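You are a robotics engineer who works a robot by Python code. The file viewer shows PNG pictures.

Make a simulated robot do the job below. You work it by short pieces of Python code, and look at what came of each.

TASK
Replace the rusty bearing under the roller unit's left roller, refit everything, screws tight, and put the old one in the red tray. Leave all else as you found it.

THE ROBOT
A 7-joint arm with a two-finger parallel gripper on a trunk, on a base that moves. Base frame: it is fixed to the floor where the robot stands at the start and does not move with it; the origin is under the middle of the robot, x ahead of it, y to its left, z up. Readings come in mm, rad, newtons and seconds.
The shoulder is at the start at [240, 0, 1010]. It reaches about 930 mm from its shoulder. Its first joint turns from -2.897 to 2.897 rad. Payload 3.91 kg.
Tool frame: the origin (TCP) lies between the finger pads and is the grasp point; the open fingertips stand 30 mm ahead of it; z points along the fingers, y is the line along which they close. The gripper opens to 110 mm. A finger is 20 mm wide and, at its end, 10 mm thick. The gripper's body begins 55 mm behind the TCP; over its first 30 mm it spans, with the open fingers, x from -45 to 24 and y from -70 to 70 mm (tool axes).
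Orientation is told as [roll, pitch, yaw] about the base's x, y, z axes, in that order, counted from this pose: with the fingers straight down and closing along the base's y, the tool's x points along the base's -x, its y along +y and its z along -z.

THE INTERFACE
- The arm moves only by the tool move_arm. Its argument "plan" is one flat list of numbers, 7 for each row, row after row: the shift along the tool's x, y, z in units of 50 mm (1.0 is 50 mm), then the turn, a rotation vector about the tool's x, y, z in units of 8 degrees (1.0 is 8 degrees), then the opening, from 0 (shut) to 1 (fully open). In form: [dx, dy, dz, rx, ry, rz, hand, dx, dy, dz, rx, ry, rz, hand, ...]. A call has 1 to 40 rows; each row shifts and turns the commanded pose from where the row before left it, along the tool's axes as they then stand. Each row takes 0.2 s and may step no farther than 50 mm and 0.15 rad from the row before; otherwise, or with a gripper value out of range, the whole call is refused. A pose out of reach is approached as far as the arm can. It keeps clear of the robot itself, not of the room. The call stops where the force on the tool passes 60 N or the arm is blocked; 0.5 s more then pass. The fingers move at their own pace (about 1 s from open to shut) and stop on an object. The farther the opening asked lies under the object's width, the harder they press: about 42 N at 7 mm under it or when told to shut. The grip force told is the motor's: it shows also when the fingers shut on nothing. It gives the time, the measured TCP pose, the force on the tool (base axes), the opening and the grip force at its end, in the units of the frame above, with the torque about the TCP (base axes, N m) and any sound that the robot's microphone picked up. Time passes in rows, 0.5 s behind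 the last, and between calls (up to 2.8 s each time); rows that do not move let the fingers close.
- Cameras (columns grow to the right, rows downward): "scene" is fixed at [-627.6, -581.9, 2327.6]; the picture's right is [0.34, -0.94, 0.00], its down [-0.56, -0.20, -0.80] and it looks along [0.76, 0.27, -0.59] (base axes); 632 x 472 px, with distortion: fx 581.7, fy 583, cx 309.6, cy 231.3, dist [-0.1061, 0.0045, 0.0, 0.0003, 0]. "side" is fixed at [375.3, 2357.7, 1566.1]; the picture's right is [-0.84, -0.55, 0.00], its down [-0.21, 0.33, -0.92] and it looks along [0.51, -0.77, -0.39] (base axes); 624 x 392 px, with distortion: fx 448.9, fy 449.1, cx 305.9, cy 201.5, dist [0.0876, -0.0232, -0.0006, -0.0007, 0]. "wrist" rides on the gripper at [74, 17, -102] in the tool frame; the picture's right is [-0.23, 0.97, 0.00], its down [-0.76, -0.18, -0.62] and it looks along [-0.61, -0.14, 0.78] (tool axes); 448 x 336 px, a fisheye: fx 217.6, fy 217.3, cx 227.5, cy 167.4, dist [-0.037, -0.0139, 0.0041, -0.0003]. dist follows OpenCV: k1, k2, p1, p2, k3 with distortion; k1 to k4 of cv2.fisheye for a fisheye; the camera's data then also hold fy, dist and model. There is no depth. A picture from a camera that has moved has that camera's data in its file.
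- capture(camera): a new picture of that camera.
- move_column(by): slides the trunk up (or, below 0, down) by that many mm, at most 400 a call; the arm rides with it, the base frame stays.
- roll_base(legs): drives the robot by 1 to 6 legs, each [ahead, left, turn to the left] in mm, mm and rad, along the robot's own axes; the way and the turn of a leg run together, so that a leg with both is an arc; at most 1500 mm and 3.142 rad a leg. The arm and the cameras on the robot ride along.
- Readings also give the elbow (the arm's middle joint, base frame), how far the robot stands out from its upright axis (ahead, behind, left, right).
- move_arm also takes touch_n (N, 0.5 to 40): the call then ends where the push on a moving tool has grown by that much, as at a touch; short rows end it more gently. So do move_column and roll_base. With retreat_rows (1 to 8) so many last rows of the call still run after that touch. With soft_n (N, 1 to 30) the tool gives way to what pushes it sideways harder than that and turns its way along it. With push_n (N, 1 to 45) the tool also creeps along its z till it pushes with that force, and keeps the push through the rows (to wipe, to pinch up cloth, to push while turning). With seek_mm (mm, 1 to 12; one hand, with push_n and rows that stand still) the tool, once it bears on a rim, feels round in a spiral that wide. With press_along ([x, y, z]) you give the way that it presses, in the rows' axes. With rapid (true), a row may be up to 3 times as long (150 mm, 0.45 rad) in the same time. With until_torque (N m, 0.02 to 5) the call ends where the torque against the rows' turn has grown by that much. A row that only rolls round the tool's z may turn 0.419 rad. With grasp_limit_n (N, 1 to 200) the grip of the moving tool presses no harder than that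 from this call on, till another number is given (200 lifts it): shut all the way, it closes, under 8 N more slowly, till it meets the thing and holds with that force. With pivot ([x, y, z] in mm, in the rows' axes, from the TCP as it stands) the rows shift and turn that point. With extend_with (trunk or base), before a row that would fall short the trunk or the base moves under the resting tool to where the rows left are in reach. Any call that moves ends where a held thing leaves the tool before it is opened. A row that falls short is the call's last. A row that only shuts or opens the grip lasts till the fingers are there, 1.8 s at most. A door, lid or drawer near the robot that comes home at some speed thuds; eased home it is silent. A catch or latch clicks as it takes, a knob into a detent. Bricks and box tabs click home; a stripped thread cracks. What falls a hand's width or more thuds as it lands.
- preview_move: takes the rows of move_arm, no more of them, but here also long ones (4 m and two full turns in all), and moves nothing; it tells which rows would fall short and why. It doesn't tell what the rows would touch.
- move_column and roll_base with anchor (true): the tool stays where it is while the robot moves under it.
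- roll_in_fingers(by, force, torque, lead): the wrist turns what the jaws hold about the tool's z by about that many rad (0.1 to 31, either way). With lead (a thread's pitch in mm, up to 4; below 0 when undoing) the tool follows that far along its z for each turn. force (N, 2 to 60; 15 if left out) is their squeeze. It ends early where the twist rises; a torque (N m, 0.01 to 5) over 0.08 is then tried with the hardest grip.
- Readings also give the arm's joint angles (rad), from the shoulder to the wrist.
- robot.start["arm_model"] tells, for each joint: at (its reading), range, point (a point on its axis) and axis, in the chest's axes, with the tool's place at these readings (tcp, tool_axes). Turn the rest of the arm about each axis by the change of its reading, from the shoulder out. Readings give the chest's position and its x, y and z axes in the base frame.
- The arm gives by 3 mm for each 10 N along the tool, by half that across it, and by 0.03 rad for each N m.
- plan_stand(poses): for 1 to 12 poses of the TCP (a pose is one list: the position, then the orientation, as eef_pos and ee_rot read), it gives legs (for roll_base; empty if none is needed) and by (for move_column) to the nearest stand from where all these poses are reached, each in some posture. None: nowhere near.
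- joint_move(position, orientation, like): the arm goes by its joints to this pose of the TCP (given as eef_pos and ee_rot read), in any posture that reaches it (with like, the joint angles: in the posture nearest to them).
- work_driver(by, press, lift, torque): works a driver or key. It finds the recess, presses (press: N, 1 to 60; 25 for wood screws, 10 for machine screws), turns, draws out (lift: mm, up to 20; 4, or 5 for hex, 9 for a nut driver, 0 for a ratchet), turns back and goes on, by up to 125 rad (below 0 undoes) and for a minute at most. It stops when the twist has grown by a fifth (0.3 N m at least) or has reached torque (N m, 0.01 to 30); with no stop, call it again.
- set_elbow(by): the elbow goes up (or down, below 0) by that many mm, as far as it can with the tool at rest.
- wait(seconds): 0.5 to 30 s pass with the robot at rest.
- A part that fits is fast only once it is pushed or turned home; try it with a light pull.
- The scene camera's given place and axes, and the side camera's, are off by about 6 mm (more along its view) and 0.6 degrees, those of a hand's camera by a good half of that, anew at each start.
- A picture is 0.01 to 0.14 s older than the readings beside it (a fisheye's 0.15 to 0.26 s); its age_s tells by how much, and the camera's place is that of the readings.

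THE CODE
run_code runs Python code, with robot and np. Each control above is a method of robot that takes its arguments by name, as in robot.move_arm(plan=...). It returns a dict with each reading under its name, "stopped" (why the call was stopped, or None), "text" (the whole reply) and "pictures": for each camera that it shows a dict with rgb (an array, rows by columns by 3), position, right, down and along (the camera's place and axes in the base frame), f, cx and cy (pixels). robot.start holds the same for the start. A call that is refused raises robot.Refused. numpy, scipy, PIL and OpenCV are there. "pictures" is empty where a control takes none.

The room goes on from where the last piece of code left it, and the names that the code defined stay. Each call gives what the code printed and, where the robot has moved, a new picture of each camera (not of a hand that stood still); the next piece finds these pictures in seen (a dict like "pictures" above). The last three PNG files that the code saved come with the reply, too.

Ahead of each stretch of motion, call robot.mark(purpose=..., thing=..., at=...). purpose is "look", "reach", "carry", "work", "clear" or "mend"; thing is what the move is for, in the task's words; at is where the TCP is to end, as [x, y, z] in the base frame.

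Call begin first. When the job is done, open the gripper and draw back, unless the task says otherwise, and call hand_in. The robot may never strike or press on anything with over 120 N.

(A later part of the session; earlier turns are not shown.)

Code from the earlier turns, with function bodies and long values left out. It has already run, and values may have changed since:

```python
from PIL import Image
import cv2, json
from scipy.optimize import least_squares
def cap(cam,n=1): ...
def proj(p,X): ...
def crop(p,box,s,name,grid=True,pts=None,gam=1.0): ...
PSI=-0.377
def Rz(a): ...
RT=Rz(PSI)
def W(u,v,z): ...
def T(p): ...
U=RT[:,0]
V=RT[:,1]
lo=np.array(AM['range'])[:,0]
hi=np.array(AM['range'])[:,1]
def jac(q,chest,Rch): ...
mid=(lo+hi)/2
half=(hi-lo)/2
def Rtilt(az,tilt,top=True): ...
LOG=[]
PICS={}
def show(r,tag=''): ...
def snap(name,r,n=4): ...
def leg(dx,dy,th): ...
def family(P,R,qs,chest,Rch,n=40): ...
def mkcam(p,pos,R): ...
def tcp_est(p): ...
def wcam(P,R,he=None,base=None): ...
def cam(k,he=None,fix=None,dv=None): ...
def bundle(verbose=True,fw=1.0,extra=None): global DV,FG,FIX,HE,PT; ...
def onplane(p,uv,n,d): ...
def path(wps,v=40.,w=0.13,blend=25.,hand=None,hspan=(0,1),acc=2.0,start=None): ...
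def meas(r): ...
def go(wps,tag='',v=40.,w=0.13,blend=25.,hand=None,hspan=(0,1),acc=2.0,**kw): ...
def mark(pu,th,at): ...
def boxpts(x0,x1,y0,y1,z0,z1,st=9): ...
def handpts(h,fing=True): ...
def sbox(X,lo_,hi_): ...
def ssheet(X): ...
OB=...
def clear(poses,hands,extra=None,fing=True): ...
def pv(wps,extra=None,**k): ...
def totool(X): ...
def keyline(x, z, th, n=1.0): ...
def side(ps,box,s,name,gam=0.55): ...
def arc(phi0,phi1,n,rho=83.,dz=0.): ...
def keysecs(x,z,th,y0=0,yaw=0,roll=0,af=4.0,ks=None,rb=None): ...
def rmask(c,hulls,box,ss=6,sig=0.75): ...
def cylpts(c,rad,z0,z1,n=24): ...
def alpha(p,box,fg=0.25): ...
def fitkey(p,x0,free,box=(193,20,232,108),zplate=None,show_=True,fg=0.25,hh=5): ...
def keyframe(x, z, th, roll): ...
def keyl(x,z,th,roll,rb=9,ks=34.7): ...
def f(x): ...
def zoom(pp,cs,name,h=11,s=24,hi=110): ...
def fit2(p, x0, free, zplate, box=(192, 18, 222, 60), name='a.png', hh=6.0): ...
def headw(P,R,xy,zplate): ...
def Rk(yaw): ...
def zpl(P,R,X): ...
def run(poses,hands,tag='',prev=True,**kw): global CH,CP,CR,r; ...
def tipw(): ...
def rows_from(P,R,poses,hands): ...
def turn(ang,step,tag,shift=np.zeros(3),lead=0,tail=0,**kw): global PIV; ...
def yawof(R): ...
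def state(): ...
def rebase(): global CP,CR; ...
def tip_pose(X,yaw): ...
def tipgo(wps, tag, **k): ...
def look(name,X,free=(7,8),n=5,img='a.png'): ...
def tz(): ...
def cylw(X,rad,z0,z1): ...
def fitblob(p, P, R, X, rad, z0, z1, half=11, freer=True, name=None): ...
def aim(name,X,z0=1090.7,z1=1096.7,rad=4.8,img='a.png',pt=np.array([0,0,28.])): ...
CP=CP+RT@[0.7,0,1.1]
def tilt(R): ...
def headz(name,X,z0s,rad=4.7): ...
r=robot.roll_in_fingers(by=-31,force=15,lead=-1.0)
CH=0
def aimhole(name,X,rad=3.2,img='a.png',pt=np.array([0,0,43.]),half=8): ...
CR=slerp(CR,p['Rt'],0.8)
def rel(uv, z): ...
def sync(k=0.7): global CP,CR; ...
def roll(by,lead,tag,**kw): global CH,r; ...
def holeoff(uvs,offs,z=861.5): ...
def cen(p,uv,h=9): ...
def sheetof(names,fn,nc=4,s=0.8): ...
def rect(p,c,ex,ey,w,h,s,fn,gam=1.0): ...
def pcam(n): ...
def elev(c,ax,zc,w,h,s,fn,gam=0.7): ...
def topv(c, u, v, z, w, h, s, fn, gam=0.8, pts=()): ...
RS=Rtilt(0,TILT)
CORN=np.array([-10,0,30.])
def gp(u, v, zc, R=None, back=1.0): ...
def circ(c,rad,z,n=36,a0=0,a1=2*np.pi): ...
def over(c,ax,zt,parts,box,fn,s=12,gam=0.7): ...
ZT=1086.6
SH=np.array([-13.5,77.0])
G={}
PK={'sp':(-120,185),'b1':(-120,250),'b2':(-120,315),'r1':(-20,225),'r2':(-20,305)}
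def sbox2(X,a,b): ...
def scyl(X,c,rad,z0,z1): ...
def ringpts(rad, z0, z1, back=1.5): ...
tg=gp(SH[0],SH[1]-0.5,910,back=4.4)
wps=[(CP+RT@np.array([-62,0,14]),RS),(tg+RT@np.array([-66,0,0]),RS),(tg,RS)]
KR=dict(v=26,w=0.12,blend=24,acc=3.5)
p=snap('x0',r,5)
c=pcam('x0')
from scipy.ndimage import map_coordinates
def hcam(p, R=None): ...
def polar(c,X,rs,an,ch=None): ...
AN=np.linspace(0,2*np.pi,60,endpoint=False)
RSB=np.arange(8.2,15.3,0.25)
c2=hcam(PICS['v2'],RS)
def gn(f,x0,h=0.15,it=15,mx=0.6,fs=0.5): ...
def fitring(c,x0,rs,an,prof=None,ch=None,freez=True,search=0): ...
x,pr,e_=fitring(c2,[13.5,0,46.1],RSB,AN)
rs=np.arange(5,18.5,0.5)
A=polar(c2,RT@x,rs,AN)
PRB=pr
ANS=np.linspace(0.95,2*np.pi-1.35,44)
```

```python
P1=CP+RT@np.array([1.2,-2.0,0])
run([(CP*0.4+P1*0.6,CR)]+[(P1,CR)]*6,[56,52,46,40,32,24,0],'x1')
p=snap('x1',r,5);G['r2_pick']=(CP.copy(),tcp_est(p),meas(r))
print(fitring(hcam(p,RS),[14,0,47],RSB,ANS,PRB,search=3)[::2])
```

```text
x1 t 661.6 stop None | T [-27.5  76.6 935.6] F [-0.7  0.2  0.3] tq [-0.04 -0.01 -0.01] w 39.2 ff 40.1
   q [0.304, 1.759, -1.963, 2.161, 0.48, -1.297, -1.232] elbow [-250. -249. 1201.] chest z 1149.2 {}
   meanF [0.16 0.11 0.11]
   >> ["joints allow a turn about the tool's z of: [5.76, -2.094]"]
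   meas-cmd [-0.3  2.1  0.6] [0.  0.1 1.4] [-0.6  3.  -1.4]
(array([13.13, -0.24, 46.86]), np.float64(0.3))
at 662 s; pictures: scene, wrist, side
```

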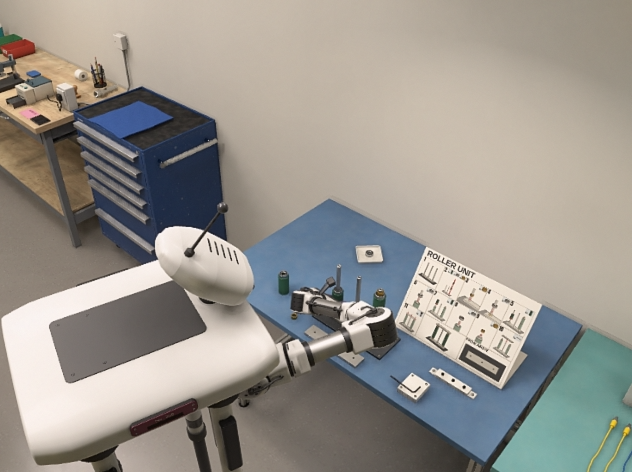

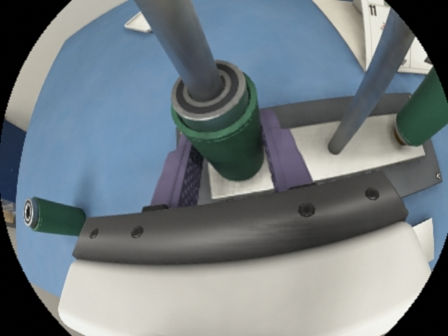

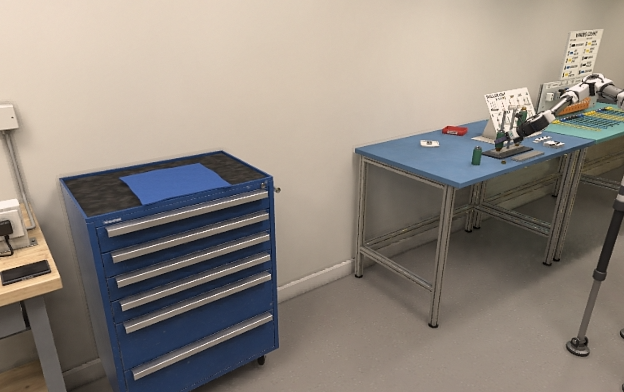

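```python
mark('carry','lower roller with middle bearing',gp(*PK['r2'],870,back=5.5))
go([(CP+RT@np.array([-0.6,0.8,204]),CR)],'x2',v=6.2,acc=3,touch_n=10)
p=snap('x2',r,5);G['r2_top']=(CP.copy(),tcp_est(p),meas(r));crop(p,(165,50,305,210),6,'a.png',gam=0.7)
print(fitring(hcam(p,RS),[14,0,47],RSB,AN,PRB,search=3)[::2])
s=cap('side',4);crop(s,(470,60,560,170),8,'c.png')
```

```text
x2 t 670.7 stop None | T [ -27.8   74.6 1139. ] F [ 1.  -1.4 -1.3] tq [-0.01  0.03  0.05] w 39.2 ff 40.3
   q [0.435, 1.862, -1.426, 2.159, 0.918, -1.426, -1.614] elbow [-282. -276. 1258.] chest z 1150.6 {}
   >> ["joints allow a turn about the tool's z of: [6.283, -1.571]"]
   meas-cmd [ 0.  -0.7 -0. ] [-0.2 -2.1 -0.3] [ 0.   6.  -3.6]
(array([12.65,  0.14, 47.38]), np.float64(0.21))
at 671 s; pictures: scene, wrist, side, a.png, c.png
```

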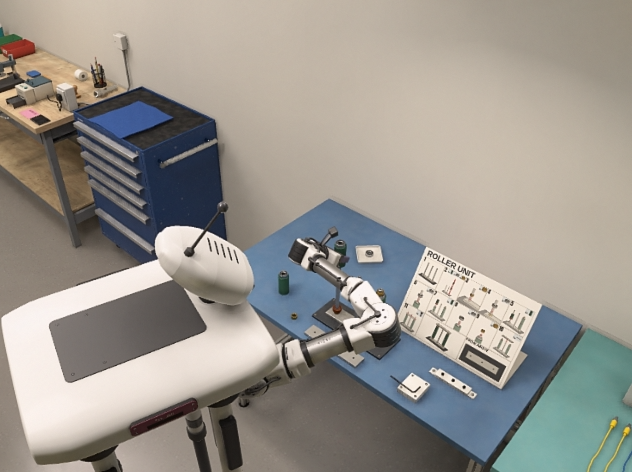

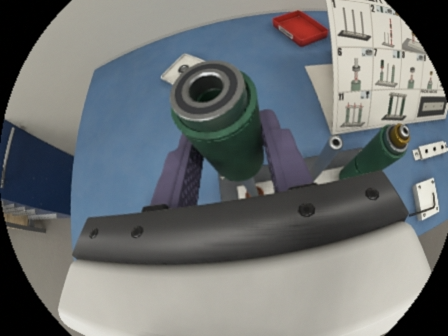

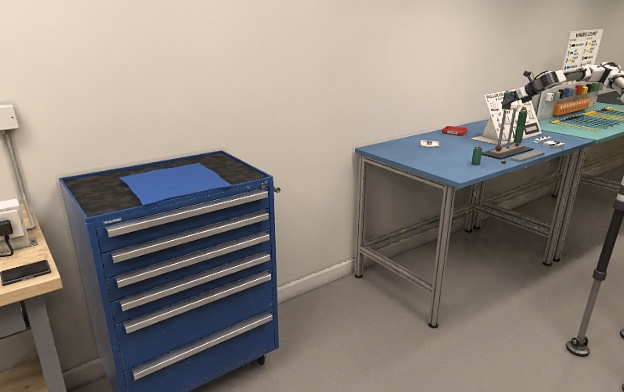

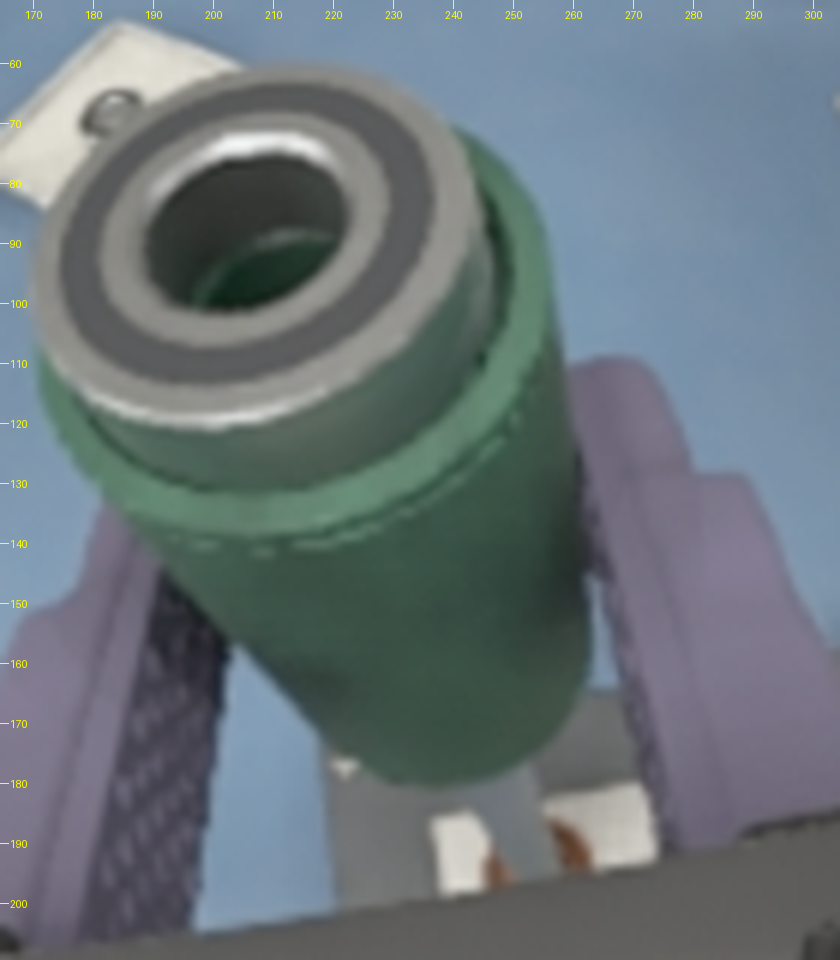

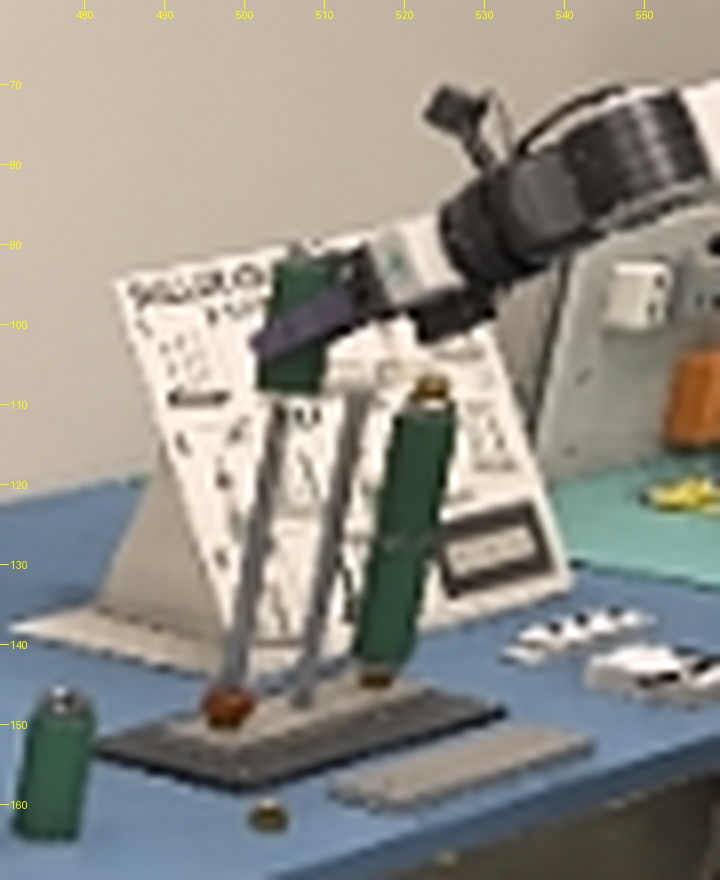

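```python
LTOP=893
ROL=ringpts(19.6,-20,72,back=6)
tg=gp(*PK['r2'],850+19+7,back=6)
wps=[(CP+RT@np.array([-8,50,10]),RS),(gp(-42,212,1070,back=6),RS),(tg,RS)]
KC=dict(v=22,w=0.09,blend=45,acc=5)
print(pv(wps,ROL,**KC))
go(wps,'x3',**KC)
p=snap('x3',r,3)
go([(CP+[0,0,-12],CR)],'x4',v=1.5,acc=1,touch_n=3)
p=snap('x4',r,4);crop(p,(165,50,305,210),6,'a.png',gam=0.7);print(T(CP+RS@CORN))
print(fitring(hcam(p,RS),[14,0,47],RSB,AN,PRB,search=3)[::2])
```

```text
('every row is in reach', 21, {'table': (6.0, 20), 'base': (58.2, 18), 'M': (58.5, 0), 'L': (10.2, 1), 'plate': (55.8, 20), 'sp': (34.3, 20), 'r1': (30.0, 20)})
x3 t 675.1 stop None | T [-58.3 221.1 901.8] F [-0.4  0.1 -1.7] tq [-0.04 -0.01  0.01] w 39.2 ff 40.5
   q [-0.087, 1.592, -1.937, 1.965, 0.494, -1.527, -1.182] elbow [-201. -117. 1139.] chest z 1147.1 {}
   >> ["joints allow a turn about the tool's z of: [5.411, -2.269]"]
   meas-cmd [0.1 1.1 0.8] [-0.5  1.5 -0.1] [ 0.   6.  -1.6]
x4 t 677.4 stop stopped in row 9: the force on the tool changed by as much as was asked; the commanded pose now lies on the row's line, as far along as the tool got | T [-57.3 219.1 892.7] F [-0.5  0.2  0.8] tq [-0.02 -0.01 -0.01] w 39.2 ff 40.8
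   q [-0.093, 1.58, -1.96, 1.953, 0.475, -1.515, -1.168] elbow [-198. -115. 1140.] chest z 1151.5 {}
   >> ["joints allow a turn about the tool's z of: [5.411, -2.269]", "stopped in row 9: the force on the tool changed by as much as was asked; the commanded pose now lies on the row's line, as far along as the tool got"]
   meas-cmd [ 1.1 -0.9 -0.5] [-0.1  0.3  0.6] [-0.6  4.  -1.4]
[-39.  220.  868.2]
(array([12.62,  0.15, 47.41]), np.float64(0.16))
at 677 s; pictures: scene, wrist, side, a.png
```

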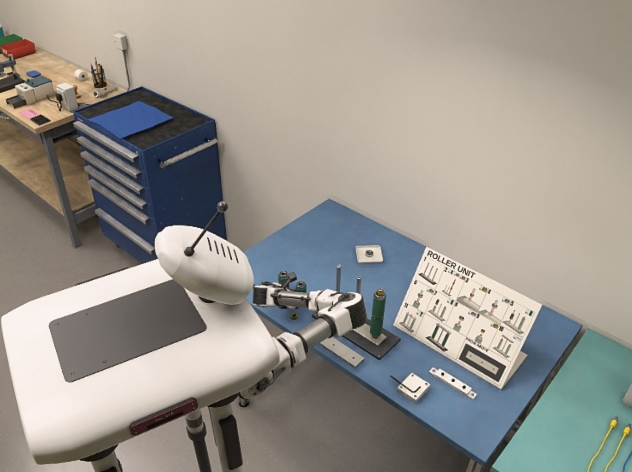

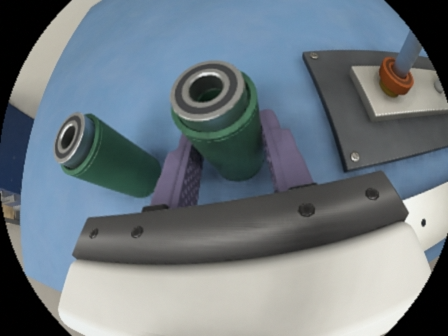

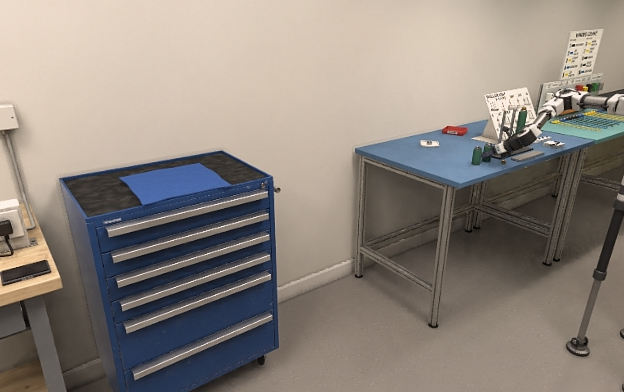

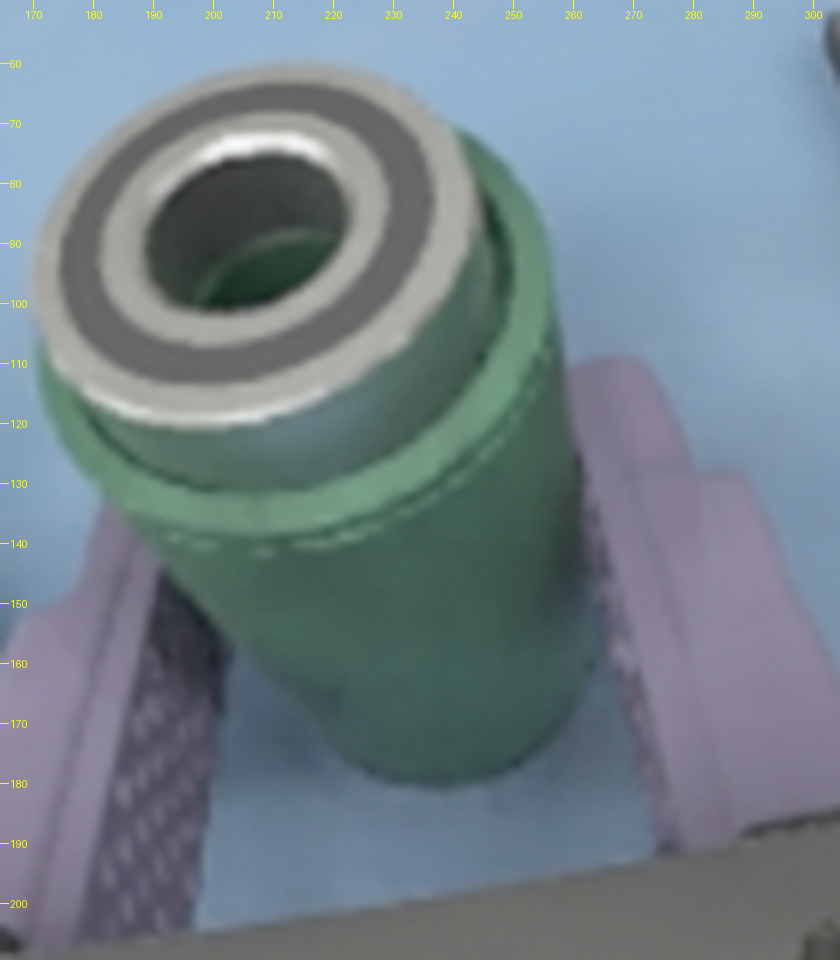

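```python
mark('clear','lower roller',CP)
run([(CP,CR)]*4,[30,42,52,58],'x5')
p=snap('x5',r,4);G['r2_park']=(CP.copy(),tcp_est(p),meas(r))
print(fitring(hcam(p,RS),[14,0,47],RSB,AN,PRB,search=3)[::2])
OB['r2']=lambda X:scyl(X,PK['r2'],20,850,941)
a=topv(pcam('v2'),370,0,870,620,360,2.0,None);b=topv(pcam('u3'),370,0,870,620,360,2.0,None)
im=Image.new('RGB',(a.width,a.height*2));im.paste(a,(0,0));im.paste(b,(0,a.height));im.save('a.png')
elev(pcam('x5'),W(*SH,0),890,70,70,10,'b.png')
crop(PICS['v2'],(265,0,345,60),12,'c.png')
```

```text
x5 t 678.5 stop None | T [-57.2 219.  892.7] F [ 0.5  0.1 -0.2] tq [0.03 0.   0.  ] w 58.1 ff 0.0
   q [-0.093, 1.58, -1.96, 1.953, 0.475, -1.515, -1.168] elbow [-198. -115. 1140.] chest z 1151.5 {}
   meanF [-0.22  0.05 -0.01]
   >> ["joints allow a turn about the tool's z of: [5.411, -2.269]"]
   meas-cmd [ 1.1 -1.  -0.5] [-0.1  0.3  0.6] [-0.6  4.  -3.4]
(array([12.59,  0.2 , 47.41]), np.float64(0.16))
at 679 s; pictures: scene, wrist, side, a.png, b.png, c.png
```

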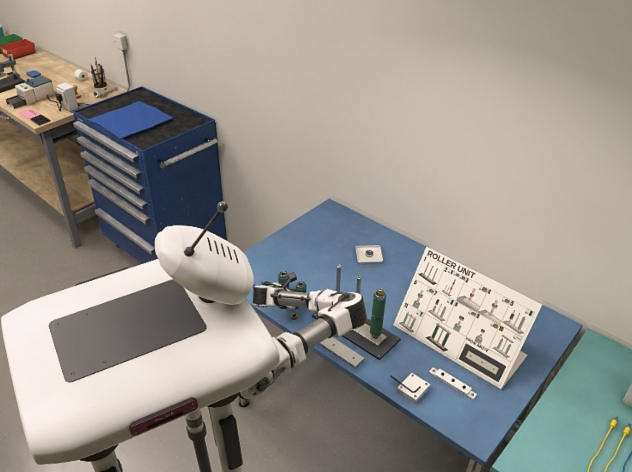

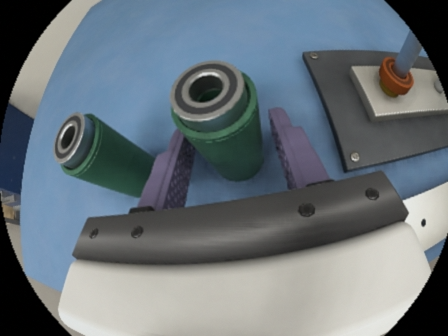

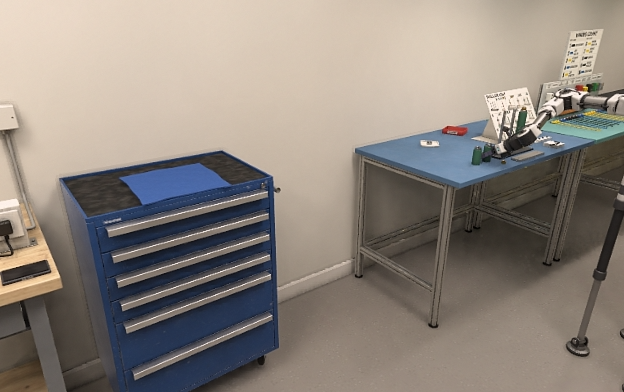

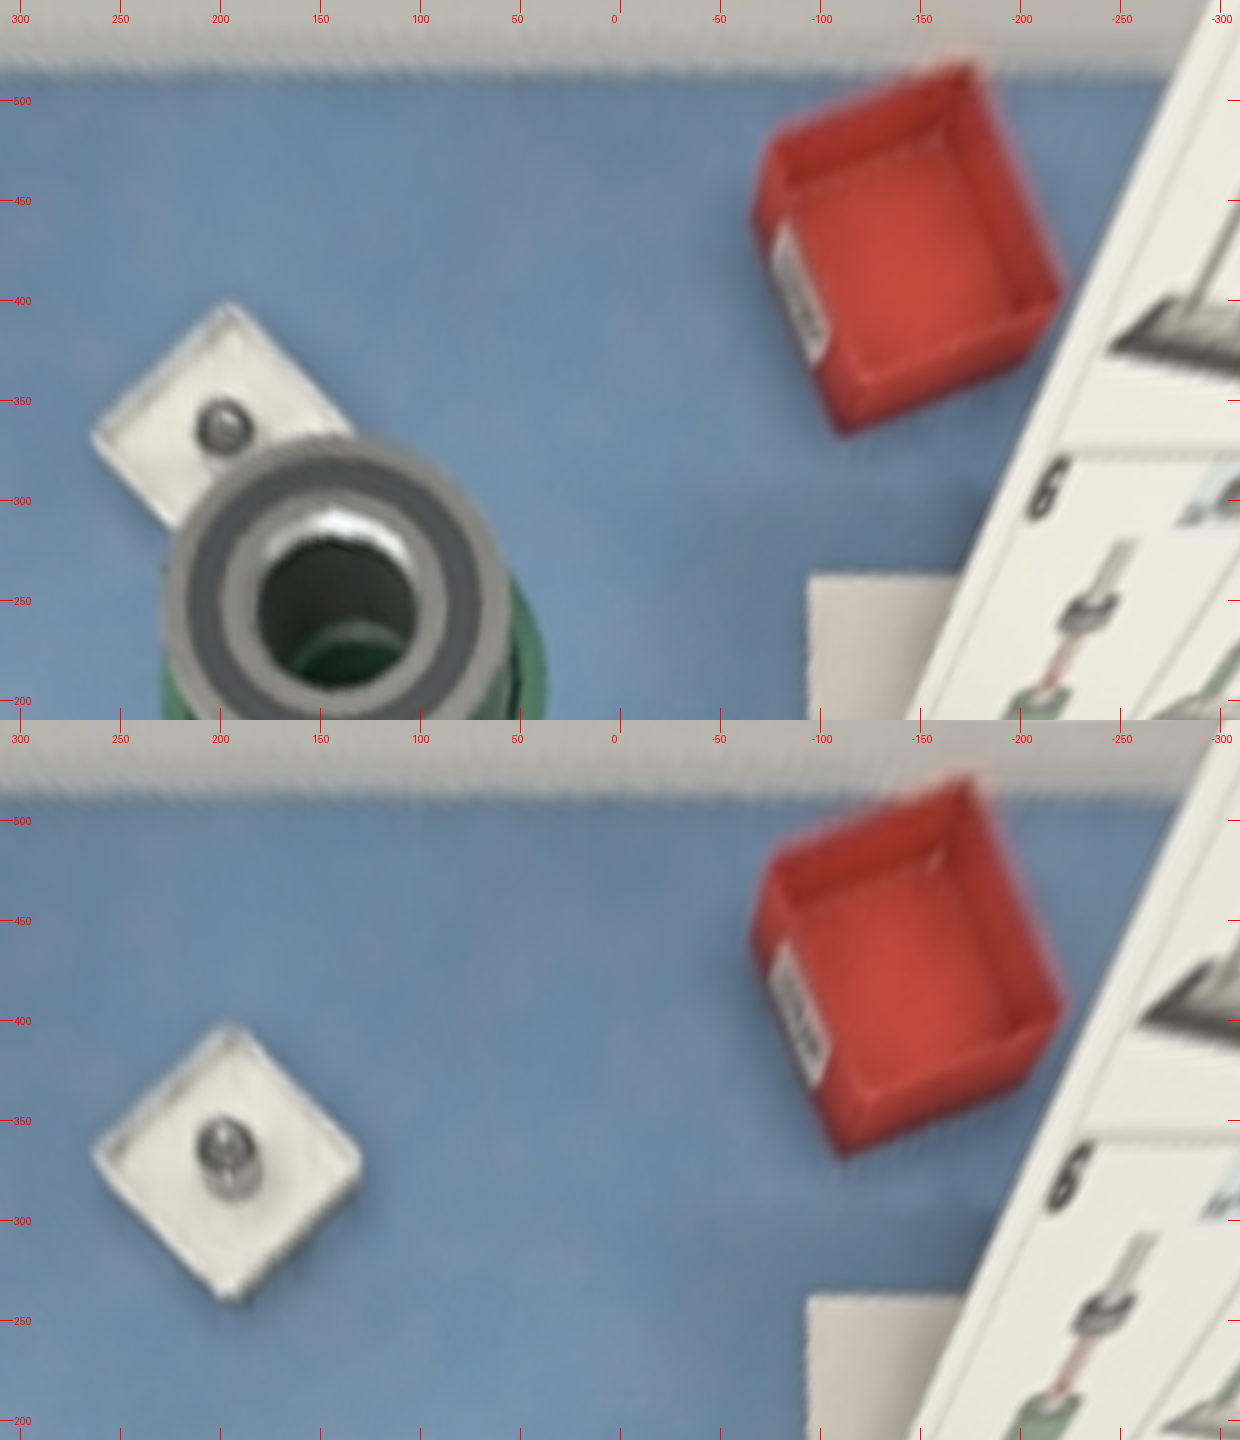

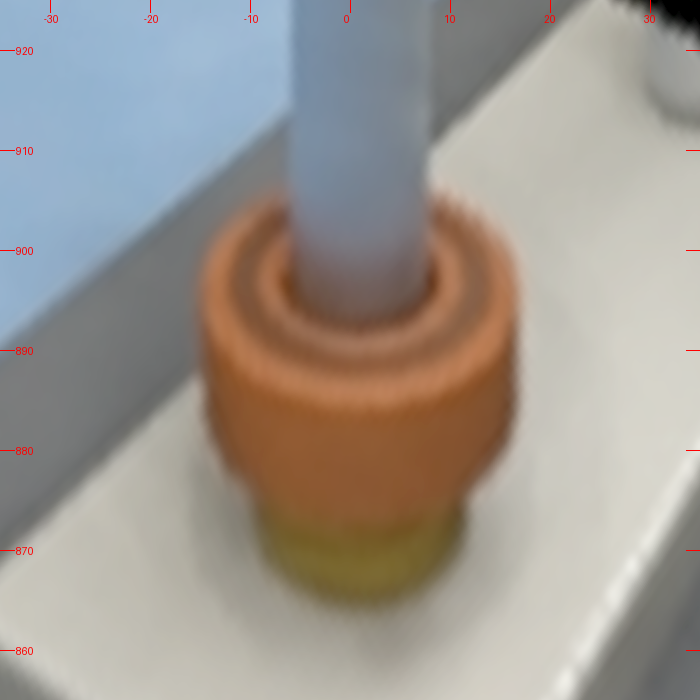

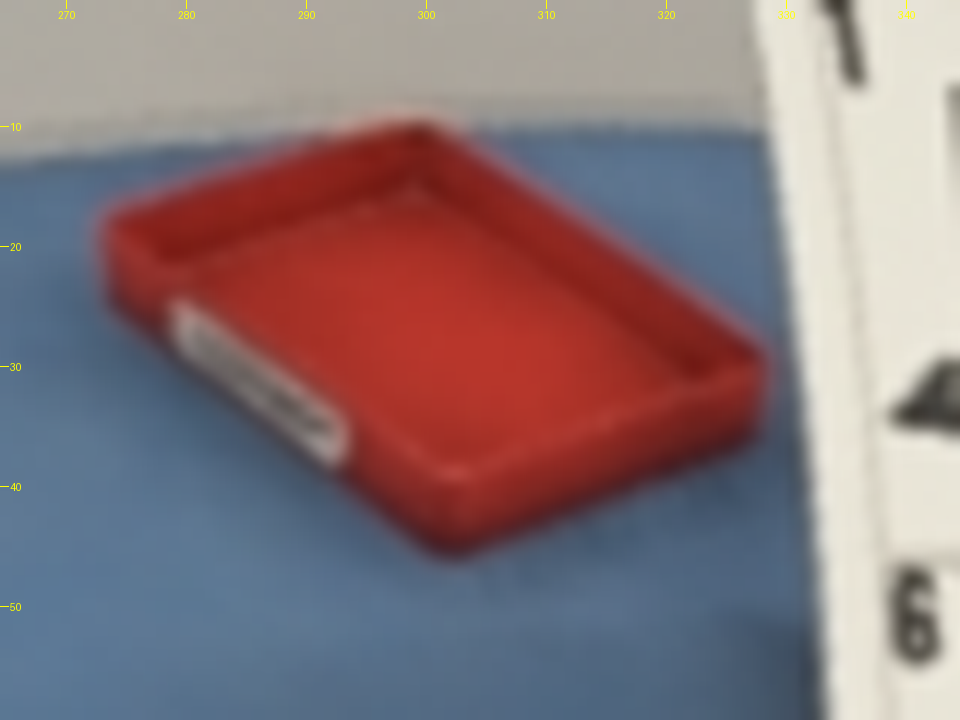

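```python
print(r['text'])
q=np.array(r['joint angles']);ch=np.array(r['chest position']);Rch=np.array(r['chest axes']).T
pp=jac(q,ch,Rch)[3];print(np.array([T(x) for x in pp]).round(),T(ch))
```

```text
t: 678.5
eef_pos: [807.4, -22.3, 892.7]
ee_rot: [0.001, 0.976, 2.762]
force: [0.5, -0.1, -0.2]
mean force: [-0.18, 0.13, -0.01]
wrist_torque: [0.03, -0.01, 0.0]
width: 58.1
finger_force: 0.0
joint angles: [-0.093, 1.58, -1.96, 1.953, 0.475, -1.515, -1.168]
elbow: [553.5, -281.0, 1139.5]
joints allow a turn about the tool's z of: [5.411, -2.269]
trunk travel left (down, up): [-667.0, 15.0]
robot x, y, heading: [47.7, 46.1, -0.686]
stands out: [668.0, 340.0, 475.0, 340.0]
chest position: [158.0, -41.9, 1151.5]
chest axes: [[0.772, -0.6356, 0.0], [0.6356, 0.772, 0.0], [0.0, 0.0, 1.0]]
[[-559.  -69. 1252.]
 [-559.  -69. 1152.]
 [-453.  -92. 1152.]
 [-200. -115. 1141.]
 [-186.   -5. 1096.]
 [-228.  220. 1009.]
 [-170.  220.  969.]] [-653.82  -38.28 1151.5 ]
at 679 s; pictures: none, as the robot has not moved
```

```python
print(robot.preview_move(plan=[0,0,0,0,0,0,CH/110]).keys())
L=[(t,d) for t,d in LOG if 'joint angles' in d]
i0=[i for i,(t,d) in enumerate(L) if t=='i10'][0]
seg=[]
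for (t0,a),(t1,b) in zip(L[i0:-1],L[i0+1:]):
    qa,qb=np.array(a['joint angles']),np.array(b['joint angles'])
    n=np.linalg.svd(jac((qa+qb)/2,np.array(a['chest position']),np.array(a['chest axes']).T)[2])[2][-1];n*=np.sign(n[2])
    print(t1,round(b['t']-a['t'],1),'dq',np.linalg.norm(qb-qa).round(2),'null',((qb-qa)@n).round(3),qb.round(2),n.round(2))
```

```text
dict_keys(['stopped', 'text', 'every row is in reach', 'pictures'])
t0 4.5 dq 1.55 null -0.103 [ 0.35  1.87 -1.42  1.48  1.86 -1.74 -0.71] [-0.03 -0.4   0.58  0.   -0.58 -0.4   0.05]
t1 1.2 dq 0.05 null 0.008 [ 0.36  1.85 -1.43  1.51  1.84 -1.73 -0.7 ] [-0.07 -0.49  0.51  0.   -0.51 -0.47  0.14]
t2 1.9 dq 0.01 null 0.002 [ 0.36  1.85 -1.43  1.5   1.84 -1.73 -0.7 ] [-0.07 -0.49  0.51  0.   -0.51 -0.47  0.13]
t3 2.1 dq 0.06 null 0.012 [ 0.35  1.87 -1.4   1.47  1.86 -1.77 -0.71] [-0.08 -0.48  0.51  0.   -0.51 -0.47  0.14]
t4 4.3 dq 0.94 null -0.024 [ 0.55  1.6  -1.74  2.04  1.52 -1.41 -0.39] [-0.   -0.54  0.45  0.   -0.45 -0.54  0.07]
t5 1.9 dq 0.02 null 0.004 [ 0.55  1.59 -1.74  2.04  1.51 -1.41 -0.39] [ 0.1  -0.59  0.37 -0.   -0.37 -0.6  -0.03]
t6 1.7 dq 0.01 null -0.001 [ 0.55  1.59 -1.75  2.04  1.51 -1.41 -0.39] [ 0.11 -0.59  0.37 -0.   -0.37 -0.6  -0.04]
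u0 4.1 dq 1.34 null 0.385 [ 0.45  1.88 -1.48  2.33  0.88 -1.48 -1.46] [ 0.03 -0.63  0.33 -0.   -0.3  -0.59 -0.23]
u1 2.4 dq 0.19 null 0.005 [ 0.42  1.85 -1.53  2.19  0.83 -1.4  -1.52] [-0.04 -0.65  0.29 -0.   -0.25 -0.49 -0.43]
u2 1.7 dq 0.0 null 0.001 [ 0.42  1.85 -1.53  2.19  0.83 -1.4  -1.52] [-0.02 -0.64  0.32 -0.   -0.26 -0.48 -0.44]
u3 1.9 dq 0.09 null 0.005 [ 0.42  1.87 -1.48  2.17  0.88 -1.4  -1.56] [-0.04 -0.64  0.32 -0.   -0.26 -0.49 -0.43]
u4 4.1 dq 1.09 null -0.099 [-0.06  1.59 -2.04  2.2   0.44 -1.68 -1.01] [ 0.12 -0.62  0.34 -0.   -0.31 -0.38 -0.49]
u5 1.5 dq 0.01 null -0.0 [-0.06  1.59 -2.04  2.2   0.43 -1.68 -1.01] [ 0.28 -0.55  0.32 -0.   -0.37 -0.26 -0.56]
u6 1.0 dq 0.0 null 0.001 [-0.06  1.59 -2.04  2.2   0.43 -1.68 -1.01] [ 0.28 -0.55  0.32 -0.   -0.37 -0.26 -0.56]
v0 3.0 dq 0.81 null 0.063 [ 0.38  1.83 -1.74  2.2   0.68 -1.33 -1.39] [ 0.2  -0.6   0.35 -0.   -0.29 -0.33 -0.54]
v1 1.9 dq 0.0 null 0.001 [ 0.38  1.83 -1.74  2.2   0.68 -1.33 -1.39] [ 0.11 -0.63  0.35 -0.   -0.2  -0.4  -0.51]
v2 5.6 dq 0.48 null 0.175 [ 0.43  1.86 -1.42  2.15  0.93 -1.43 -1.62] [ 0.   -0.64  0.34 -0.   -0.25 -0.46 -0.45]
v3 5.2 dq 1.17 null -0.085 [-0.32  1.57 -1.91  1.74  0.56 -1.53 -1.19] [ 0.06 -0.59  0.41 -0.   -0.36 -0.4  -0.44]
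v4 2.4 dq 0.03 null 0.003 [-0.32  1.56 -1.92  1.74  0.55 -1.53 -1.18] [ 0.18 -0.51  0.46 -0.   -0.44 -0.29 -0.46]
v5 1.1 dq 0.0 null 0.001 [-0.32  1.56 -1.92  1.74  0.55 -1.53 -1.18] [ 0.19 -0.51  0.46 -0.   -0.44 -0.28 -0.47]
x0 3.8 dq 0.81 null 0.004 [ 0.3   1.74 -1.96  2.15  0.47 -1.31 -1.24] [ 0.22 -0.56  0.42 -0.   -0.33 -0.29 -0.53]
x1 2.7 dq 0.02 null -0.019 [ 0.3   1.76 -1.96  2.16  0.48 -1.3  -1.23] [ 0.24 -0.58  0.38 -0.   -0.18 -0.29 -0.58]
x2 9.1 dq 0.82 null 0.277 [ 0.44  1.86 -1.43  2.16  0.92 -1.43 -1.61] [ 0.08 -0.63  0.36 -0.   -0.24 -0.41 -0.5 ]
x3 4.4 dq 1.01 null -0.09 [-0.09  1.59 -1.94  1.96  0.49 -1.53 -1.18] [ 0.07 -0.61  0.38 -0.   -0.32 -0.4  -0.47]
x4 2.3 dq 0.04 null -0.008 [-0.09  1.58 -1.96  1.95  0.48 -1.52 -1.17] [ 0.22 -0.55  0.4  -0.   -0.37 -0.28 -0.52]
x5 1.1 dq 0.0 null 0.0 [-0.09  1.58 -1.96  1.95  0.48 -1.52 -1.17] [ 0.22 -0.55  0.4  -0.   -0.37 -0.27 -0.53]
at 679 s; pictures: scene, wrist, side
```

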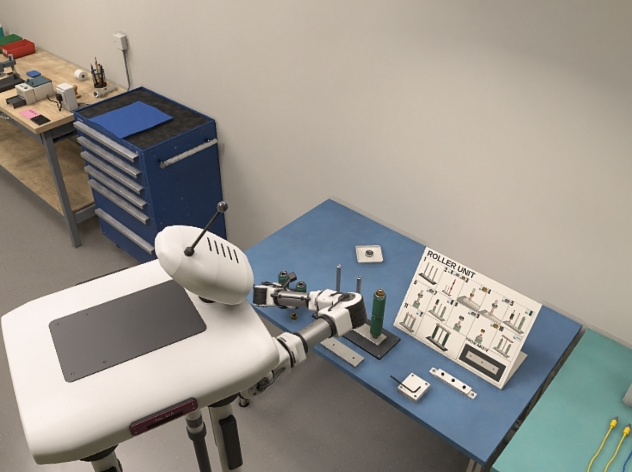

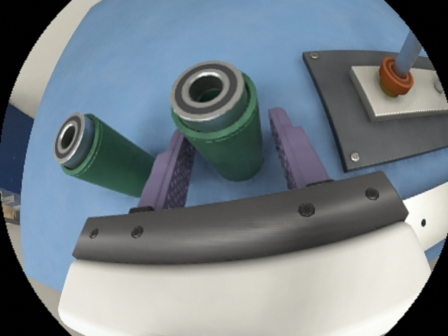

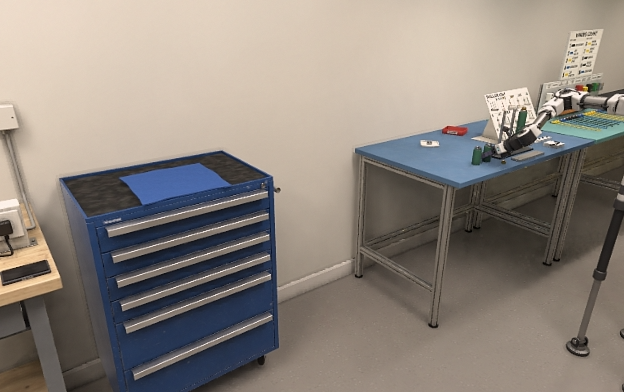

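```python
rows=[];QQ=[]
for t,d in L[i0:]:
    if t in('t0','t3','t4','u0','u1','u3','u4','v0','v2','v3','x0','x1','x2','x3','x4','i10'):
        qq=np.array(d['joint angles']);n=np.linalg.svd(jac(qq,np.zeros(3),np.eye(3))[2])[2][-1];n*=np.sign(n[2]);rows.append(n);QQ.append(qq)
N=np.array(rows);QQ=np.array(QQ);print('start q',robot.start.get('joint angles'))
for lam in(1e-3,3e-2):
    q0=np.linalg.lstsq(np.r_[N,lam*np.eye(7)],np.r_[(N*QQ).sum(1),lam*mid],rcond=None)[0];print(q0.round(2),((N*(QQ-q0)).sum(1)).round(2))
for pw in(1,3,5,7):
    print(pw,(N*((QQ-mid)/half)**pw/half).sum(1).round(3))
```

```text
start q [0.846, 1.981, -0.782, 2.189, -0.744, 1.874, -1.492]
[-0.27  1.81 -2.31  0.04  0.48 -1.39 -1.76] [-0.03 -0.01  0.01  0.02 -0.05  0.02 -0.   -0.06  0.01  0.01  0.04 -0.01 -0.03  0.01  0.04  0.03]
[-0.31  1.62 -2.31  1.3   0.5  -1.2  -1.69] [-0.02 -0.02 -0.01  0.03 -0.05  0.02  0.   -0.06  0.    0.02  0.04 -0.02 -0.03  0.02  0.04  0.03]
1 [-0.26 -0.28 -0.27 -0.18 -0.16 -0.18 -0.18 -0.17 -0.2  -0.17 -0.2  -0.2  -0.21 -0.17 -0.19 -0.19]
3 [-0.06 -0.09 -0.09 -0.06 -0.13 -0.14 -0.14 -0.07 -0.16 -0.12 -0.08 -0.16 -0.17 -0.12 -0.09 -0.09]
5 [-0.   -0.03 -0.02 -0.02 -0.1  -0.1  -0.11 -0.03 -0.11 -0.09 -0.04 -0.1  -0.11 -0.1  -0.04 -0.04]
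7 [ 0.01  0.    0.01 -0.01 -0.08 -0.07 -0.08 -0.   -0.08 -0.07 -0.01 -0.06 -0.07 -0.07 -0.02 -0.02]
at 679 s; pictures: none, as the robot has not moved
```

```python
Q0=np.array([-0.3,1.7,-2.31,1.3,0.5,-1.3,-1.72])
def ik2(q,P,R,ch,Rch,off=0.,it=25):
    q=q.copy()
    for k in range(it):
        p_,r_,J,pp=jac(q,ch,Rch);e=np.r_[P-p_,300*cv2.Rodrigues(R@r_.T)[0].ravel()]
        n=np.linalg.svd(J)[2][-1];n*=np.sign(n[2])
        q=np.clip(q+np.clip(J.T@np.linalg.solve(J@J.T+100*np.eye(6),e),-.25,.25)+n*np.clip(0.5*(off-n@(q-Q0)),-.15,.15),lo,hi)
    p_,r_,J,pp=jac(q,ch,Rch);return q,np.linalg.norm(np.r_[P-p_,300*cv2.Rodrigues(R@r_.T)[0].ravel()]),pp
def stand(u,v,hd,z=1160):
    Rc_=Rz(PSI+hd);return W(u,v,z)+Rc_@np.array([141.,0,0]),Rc_
def armclear(pp):
    pp=np.array([T(x) for x in pp]);out={}
    segs=[(pp[1],pp[3],48),(pp[3],pp[3],68),(pp[3],pp[5],42),(pp[5],pp[5],58)]
    for k in('L','M','R','sheet','r1','r2'):
        out[k]=min(float(OB[k](np.linspace(a,b,25)).min())-rad for a,b,rad in segs)
    k=min(out,key=out.get);return k,round(out[k])
print(T(np.r_[47.7,46.1,0]),T(stand(-789,3,-0.309)[0]))
qc=np.array([0.2,1.6,-1.9,1.2,0.6,-1.2,-1.4]);res=[]
for vb in(100,200,280,360):
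  for hd in(-0.31,0.):
    ch_,Rc_=stand(-532,vb,hd)
    for az in(-0.5,-0.8,-1.1):
      for tl in(0.98,0.7):
        R_=Rtilt(az,tl);P_=gp(428,-135,856,R_)
        o=[ik2(qc,P_,R_,ch_,Rc_,off) for off in(0,0.4,-0.4)]
        if o[0][1]<2: print(vb,hd,az,tl,o[0][0].round(2),T(o[0][2][3]).round(),[armclear(x[2]) for x in o])
```

```text
[-788.77    2.93    0.  ] [-654.68  -39.88 1160.  ]
100 -0.31 -0.5 0.98 [ 0.43  1.65 -2.12  1.42  0.56 -0.92 -1.32] [ -16. -195. 1170.] [('sheet', -25), ('sheet', -31), ('sheet', -15)]
100 -0.31 -0.5 0.7 [ 0.42  1.63 -1.99  1.26  1.02 -0.91 -1.78] [ -13. -190. 1168.] [('sheet', -36), ('sheet', -40), ('sheet', -32)]
100 -0.31 -0.8 0.98 [ 0.3   1.61 -2.09  1.27  0.69 -1.18 -1.24] [  11. -154. 1156.] [('sheet', 1), ('sheet', -6), ('sheet', 16)]
100 -0.31 -0.8 0.7 [ 0.32  1.59 -1.95  1.14  1.01 -1.13 -1.57] [   8. -158. 1154.] [('sheet', -21), ('sheet', -26), ('sheet', -10)]
100 -0.31 -1.1 0.98 [ 0.14  1.54 -2.04  1.    0.8  -1.38 -1.2 ] [  35. -100. 1132.] [('R', -8), ('R', -43), ('R', 31)]
100 -0.31 -1.1 0.7 [ 0.18  1.54 -1.9   0.92  1.02 -1.31 -1.43] [  30. -113. 1136.] [('R', -5), ('R', -34), ('sheet', 10)]
100 0.0 -0.5 0.98 [ 0.83  1.7  -2.2   1.4   0.56 -0.78 -1.3 ] [ -27. -146. 1187.] [('sheet', -13), ('sheet', -19), ('sheet', -2)]
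100 0.0 -0.5 0.7 [ 0.82  1.67 -2.05  1.24  1.1  -0.79 -1.88] [ -24. -143. 1178.] [('sheet', -29), ('sheet', -34), ('sheet', -21)]
100 0.0 -0.8 0.98 [ 0.7   1.67 -2.18  1.29  0.71 -1.05 -1.23] [   2. -111. 1174.] [('sheet', 18), ('R', -32), ('sheet', 35)]
100 0.0 -0.8 0.7 [ 0.73  1.62 -2.01  1.14  1.05 -1.02 -1.64] [  -1. -117. 1164.] [('sheet', -5), ('R', -40), ('sheet', 6)]
100 0.0 -1.1 0.98 [ 0.56  1.58 -2.12  1.05  0.83 -1.27 -1.21] [  29.  -67. 1146.] [('R', 4), ('R', -48), ('M', 48)]
100 0.0 -1.1 0.7 [ 0.61  1.56 -1.95  0.94  1.05 -1.23 -1.49] [  23.  -78. 1144.] [('R', -4), ('R', -47), ('sheet', 28)]
200 -0.31 -0.5 0.98 [ 0.55  1.65 -2.14  1.32  0.57 -0.73 -1.41] [ -44. -126. 1169.] [('sheet', -7), ('R', -24), ('sheet', 1)]
200 -0.31 -0.5 0.7 [ 0.52  1.6  -1.96  1.13  1.11 -0.8  -2.02] [ -37. -119. 1156.] [('sheet', -23), ('R', -27), ('sheet', -18)]
200 -0.31 -0.8 0.98 [ 0.42  1.61 -2.12  1.2   0.68 -1.01 -1.32] [ -14.  -91. 1157.] [('R', 2), ('R', -50), ('sheet', 38)]
200 -0.31 -0.8 0.7 [ 0.42  1.57 -1.95  1.03  1.04 -1.01 -1.75] [ -13.  -89. 1148.] [('R', -7), ('R', -56), ('sheet', 11)]
200 -0.31 -1.1 0.98 [ 0.26  1.54 -2.07  0.95  0.79 -1.23 -1.29] [  16.  -42. 1133.] [('M', -9), ('R', -37), ('M', 22)]
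200 -0.31 -1.1 0.7 [ 0.28  1.52 -1.9   0.81  1.04 -1.19 -1.59] [  15.  -45. 1132.] [('M', -9), ('M', -29), ('M', 16)]
200 0.0 -0.5 0.98 [ 0.91  1.68 -2.23  1.24  0.6  -0.57 -1.42] [ -49.  -68. 1178.] [('sheet', 7), ('R', -34), ('sheet', 14)]
200 0.0 -0.5 0.7 [ 0.91  1.57 -1.94  1.03  1.2  -0.73 -2.22] [ -43.  -63. 1147.] [('sheet', -10), ('R', -28), ('sheet', -6)]
200 0.0 -0.8 0.98 [ 0.8   1.65 -2.2   1.15  0.72 -0.86 -1.34] [ -19.  -39. 1167.] [('M', 15), ('R', -27), ('M', 56)]
200 0.0 -0.8 0.7 [ 0.8   1.57 -1.96  0.95  1.11 -0.91 -1.89] [ -18.  -37. 1146.] [('M', -5), ('M', -36), ('sheet', 28)]
200 0.0 -1.1 0.98 [ 0.66  1.56 -2.13  0.93  0.82 -1.11 -1.33] [  12.    3. 1139.] [('M', -12), ('M', -61), ('M', 32)]
200 0.0 -1.1 0.7 [ 0.66  1.52 -1.91  0.74  1.07 -1.1  -1.71] [  13.    6. 1130.] [('M', -20), ('M', -50), ('M', 11)]
280 -0.31 -0.5 0.98 [ 0.6   1.64 -2.17  1.17  0.63 -0.56 -1.52] [ -57.  -60. 1163.] [('sheet', 8), ('R', -27), ('sheet', 14)]
280 -0.31 -0.5 0.7 [ 0.57  1.52 -1.87  0.94  1.2  -0.75 -2.31] [ -47.  -48. 1132.] [('sheet', -6), ('R', -21), ('sheet', -3)]
280 -0.31 -0.8 0.98 [ 0.48  1.6  -2.14  1.07  0.71 -0.85 -1.42] [ -29.  -30. 1150.] [('M', -2), ('M', -25), ('M', 36)]
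280 -0.31 -0.8 0.7 [ 0.46  1.53 -1.9   0.85  1.1  -0.91 -1.97] [ -21.  -19. 1133.] [('M', -21), ('M', -52), ('M', 10)]
280 -0.31 -1.1 0.98 [ 0.32  1.52 -2.08  0.82  0.8  -1.09 -1.39] [   5.   19. 1125.] [('M', -22), ('M', -55), ('L', 11)]
280 -0.31 -1.1 0.7 [ 0.29  1.48 -1.86  0.59  1.06 -1.08 -1.8 ] [  12.   33. 1118.] [('M', -17), ('M', -29), ('L', -3)]
280 0.0 -0.5 0.98 [ 0.92  1.65 -2.29  1.02  0.75 -0.36 -1.59] [ -52.    9. 1167.] [('M', 6), ('M', -37), ('sheet', 28)]
280 0.0 -0.5 0.7 [ 0.9   1.45 -1.73  0.73  1.28 -0.73 -2.62] [ -41.   23. 1111.] [('M', -26), ('M', -29), ('M', -10)]
280 0.0 -0.8 0.98 [ 0.84  1.6  -2.2   0.96  0.78 -0.69 -1.5 ] [ -29.   31. 1150.] [('M', 3), ('M', -29), ('L', 30)]
280 0.0 -0.8 0.7 [ 0.79  1.48 -1.84  0.66  1.16 -0.84 -2.2 ] [ -15.   50. 1119.] [('L', -30), ('L', -47), ('L', -12)]
280 0.0 -1.1 0.98 [ 0.68  1.51 -2.1   0.71  0.84 -0.95 -1.49] [   6.   77. 1119.] [('L', -34), ('L', -64), ('L', -5)]
280 0.0 -1.1 0.7 [ 0.51  1.42 -1.74  0.2   1.11 -0.95 -2.11] [  36.  136. 1101.] [('L', 3), ('L', 3), ('L', 2)]
360 -0.31 -0.5 0.98 [ 0.59  1.61 -2.25  0.93  0.85 -0.35 -1.74] [ -56.   22. 1153.] [('M', -3), ('M', -41), ('L', 33)]
360 -0.31 -0.5 0.7 [ 0.51  1.42 -1.64  0.57  1.3  -0.74 -2.75] [ -34.   51. 1103.] [('L', -38), ('L', -44), ('L', -29)]
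360 -0.31 -0.8 0.98 [ 0.51  1.55 -2.13  0.86  0.79 -0.68 -1.6 ] [ -35.   45. 1133.] [('L', -12), ('L', -21), ('L', 9)]
360 -0.31 -0.8 0.7 [ 0.39  1.44 -1.75  0.46  1.18 -0.82 -2.34] [  -8.   84. 1108.] [('L', -47), ('L', -60), ('L', -35)]
360 -0.31 -1.1 0.98 [ 0.31  1.46 -2.04  0.55  0.84 -0.91 -1.59] [   4.  104. 1103.] [('L', -39), ('L', -49), ('L', -20)]
360 0.0 -0.8 0.98 [ 0.82  1.48 -2.09  0.6   0.95 -0.53 -1.88] [ -25.  120. 1110.] [('L', -24), ('L', -31), ('L', -6)]
at 679 s; pictures: none, as the robot has not moved
```

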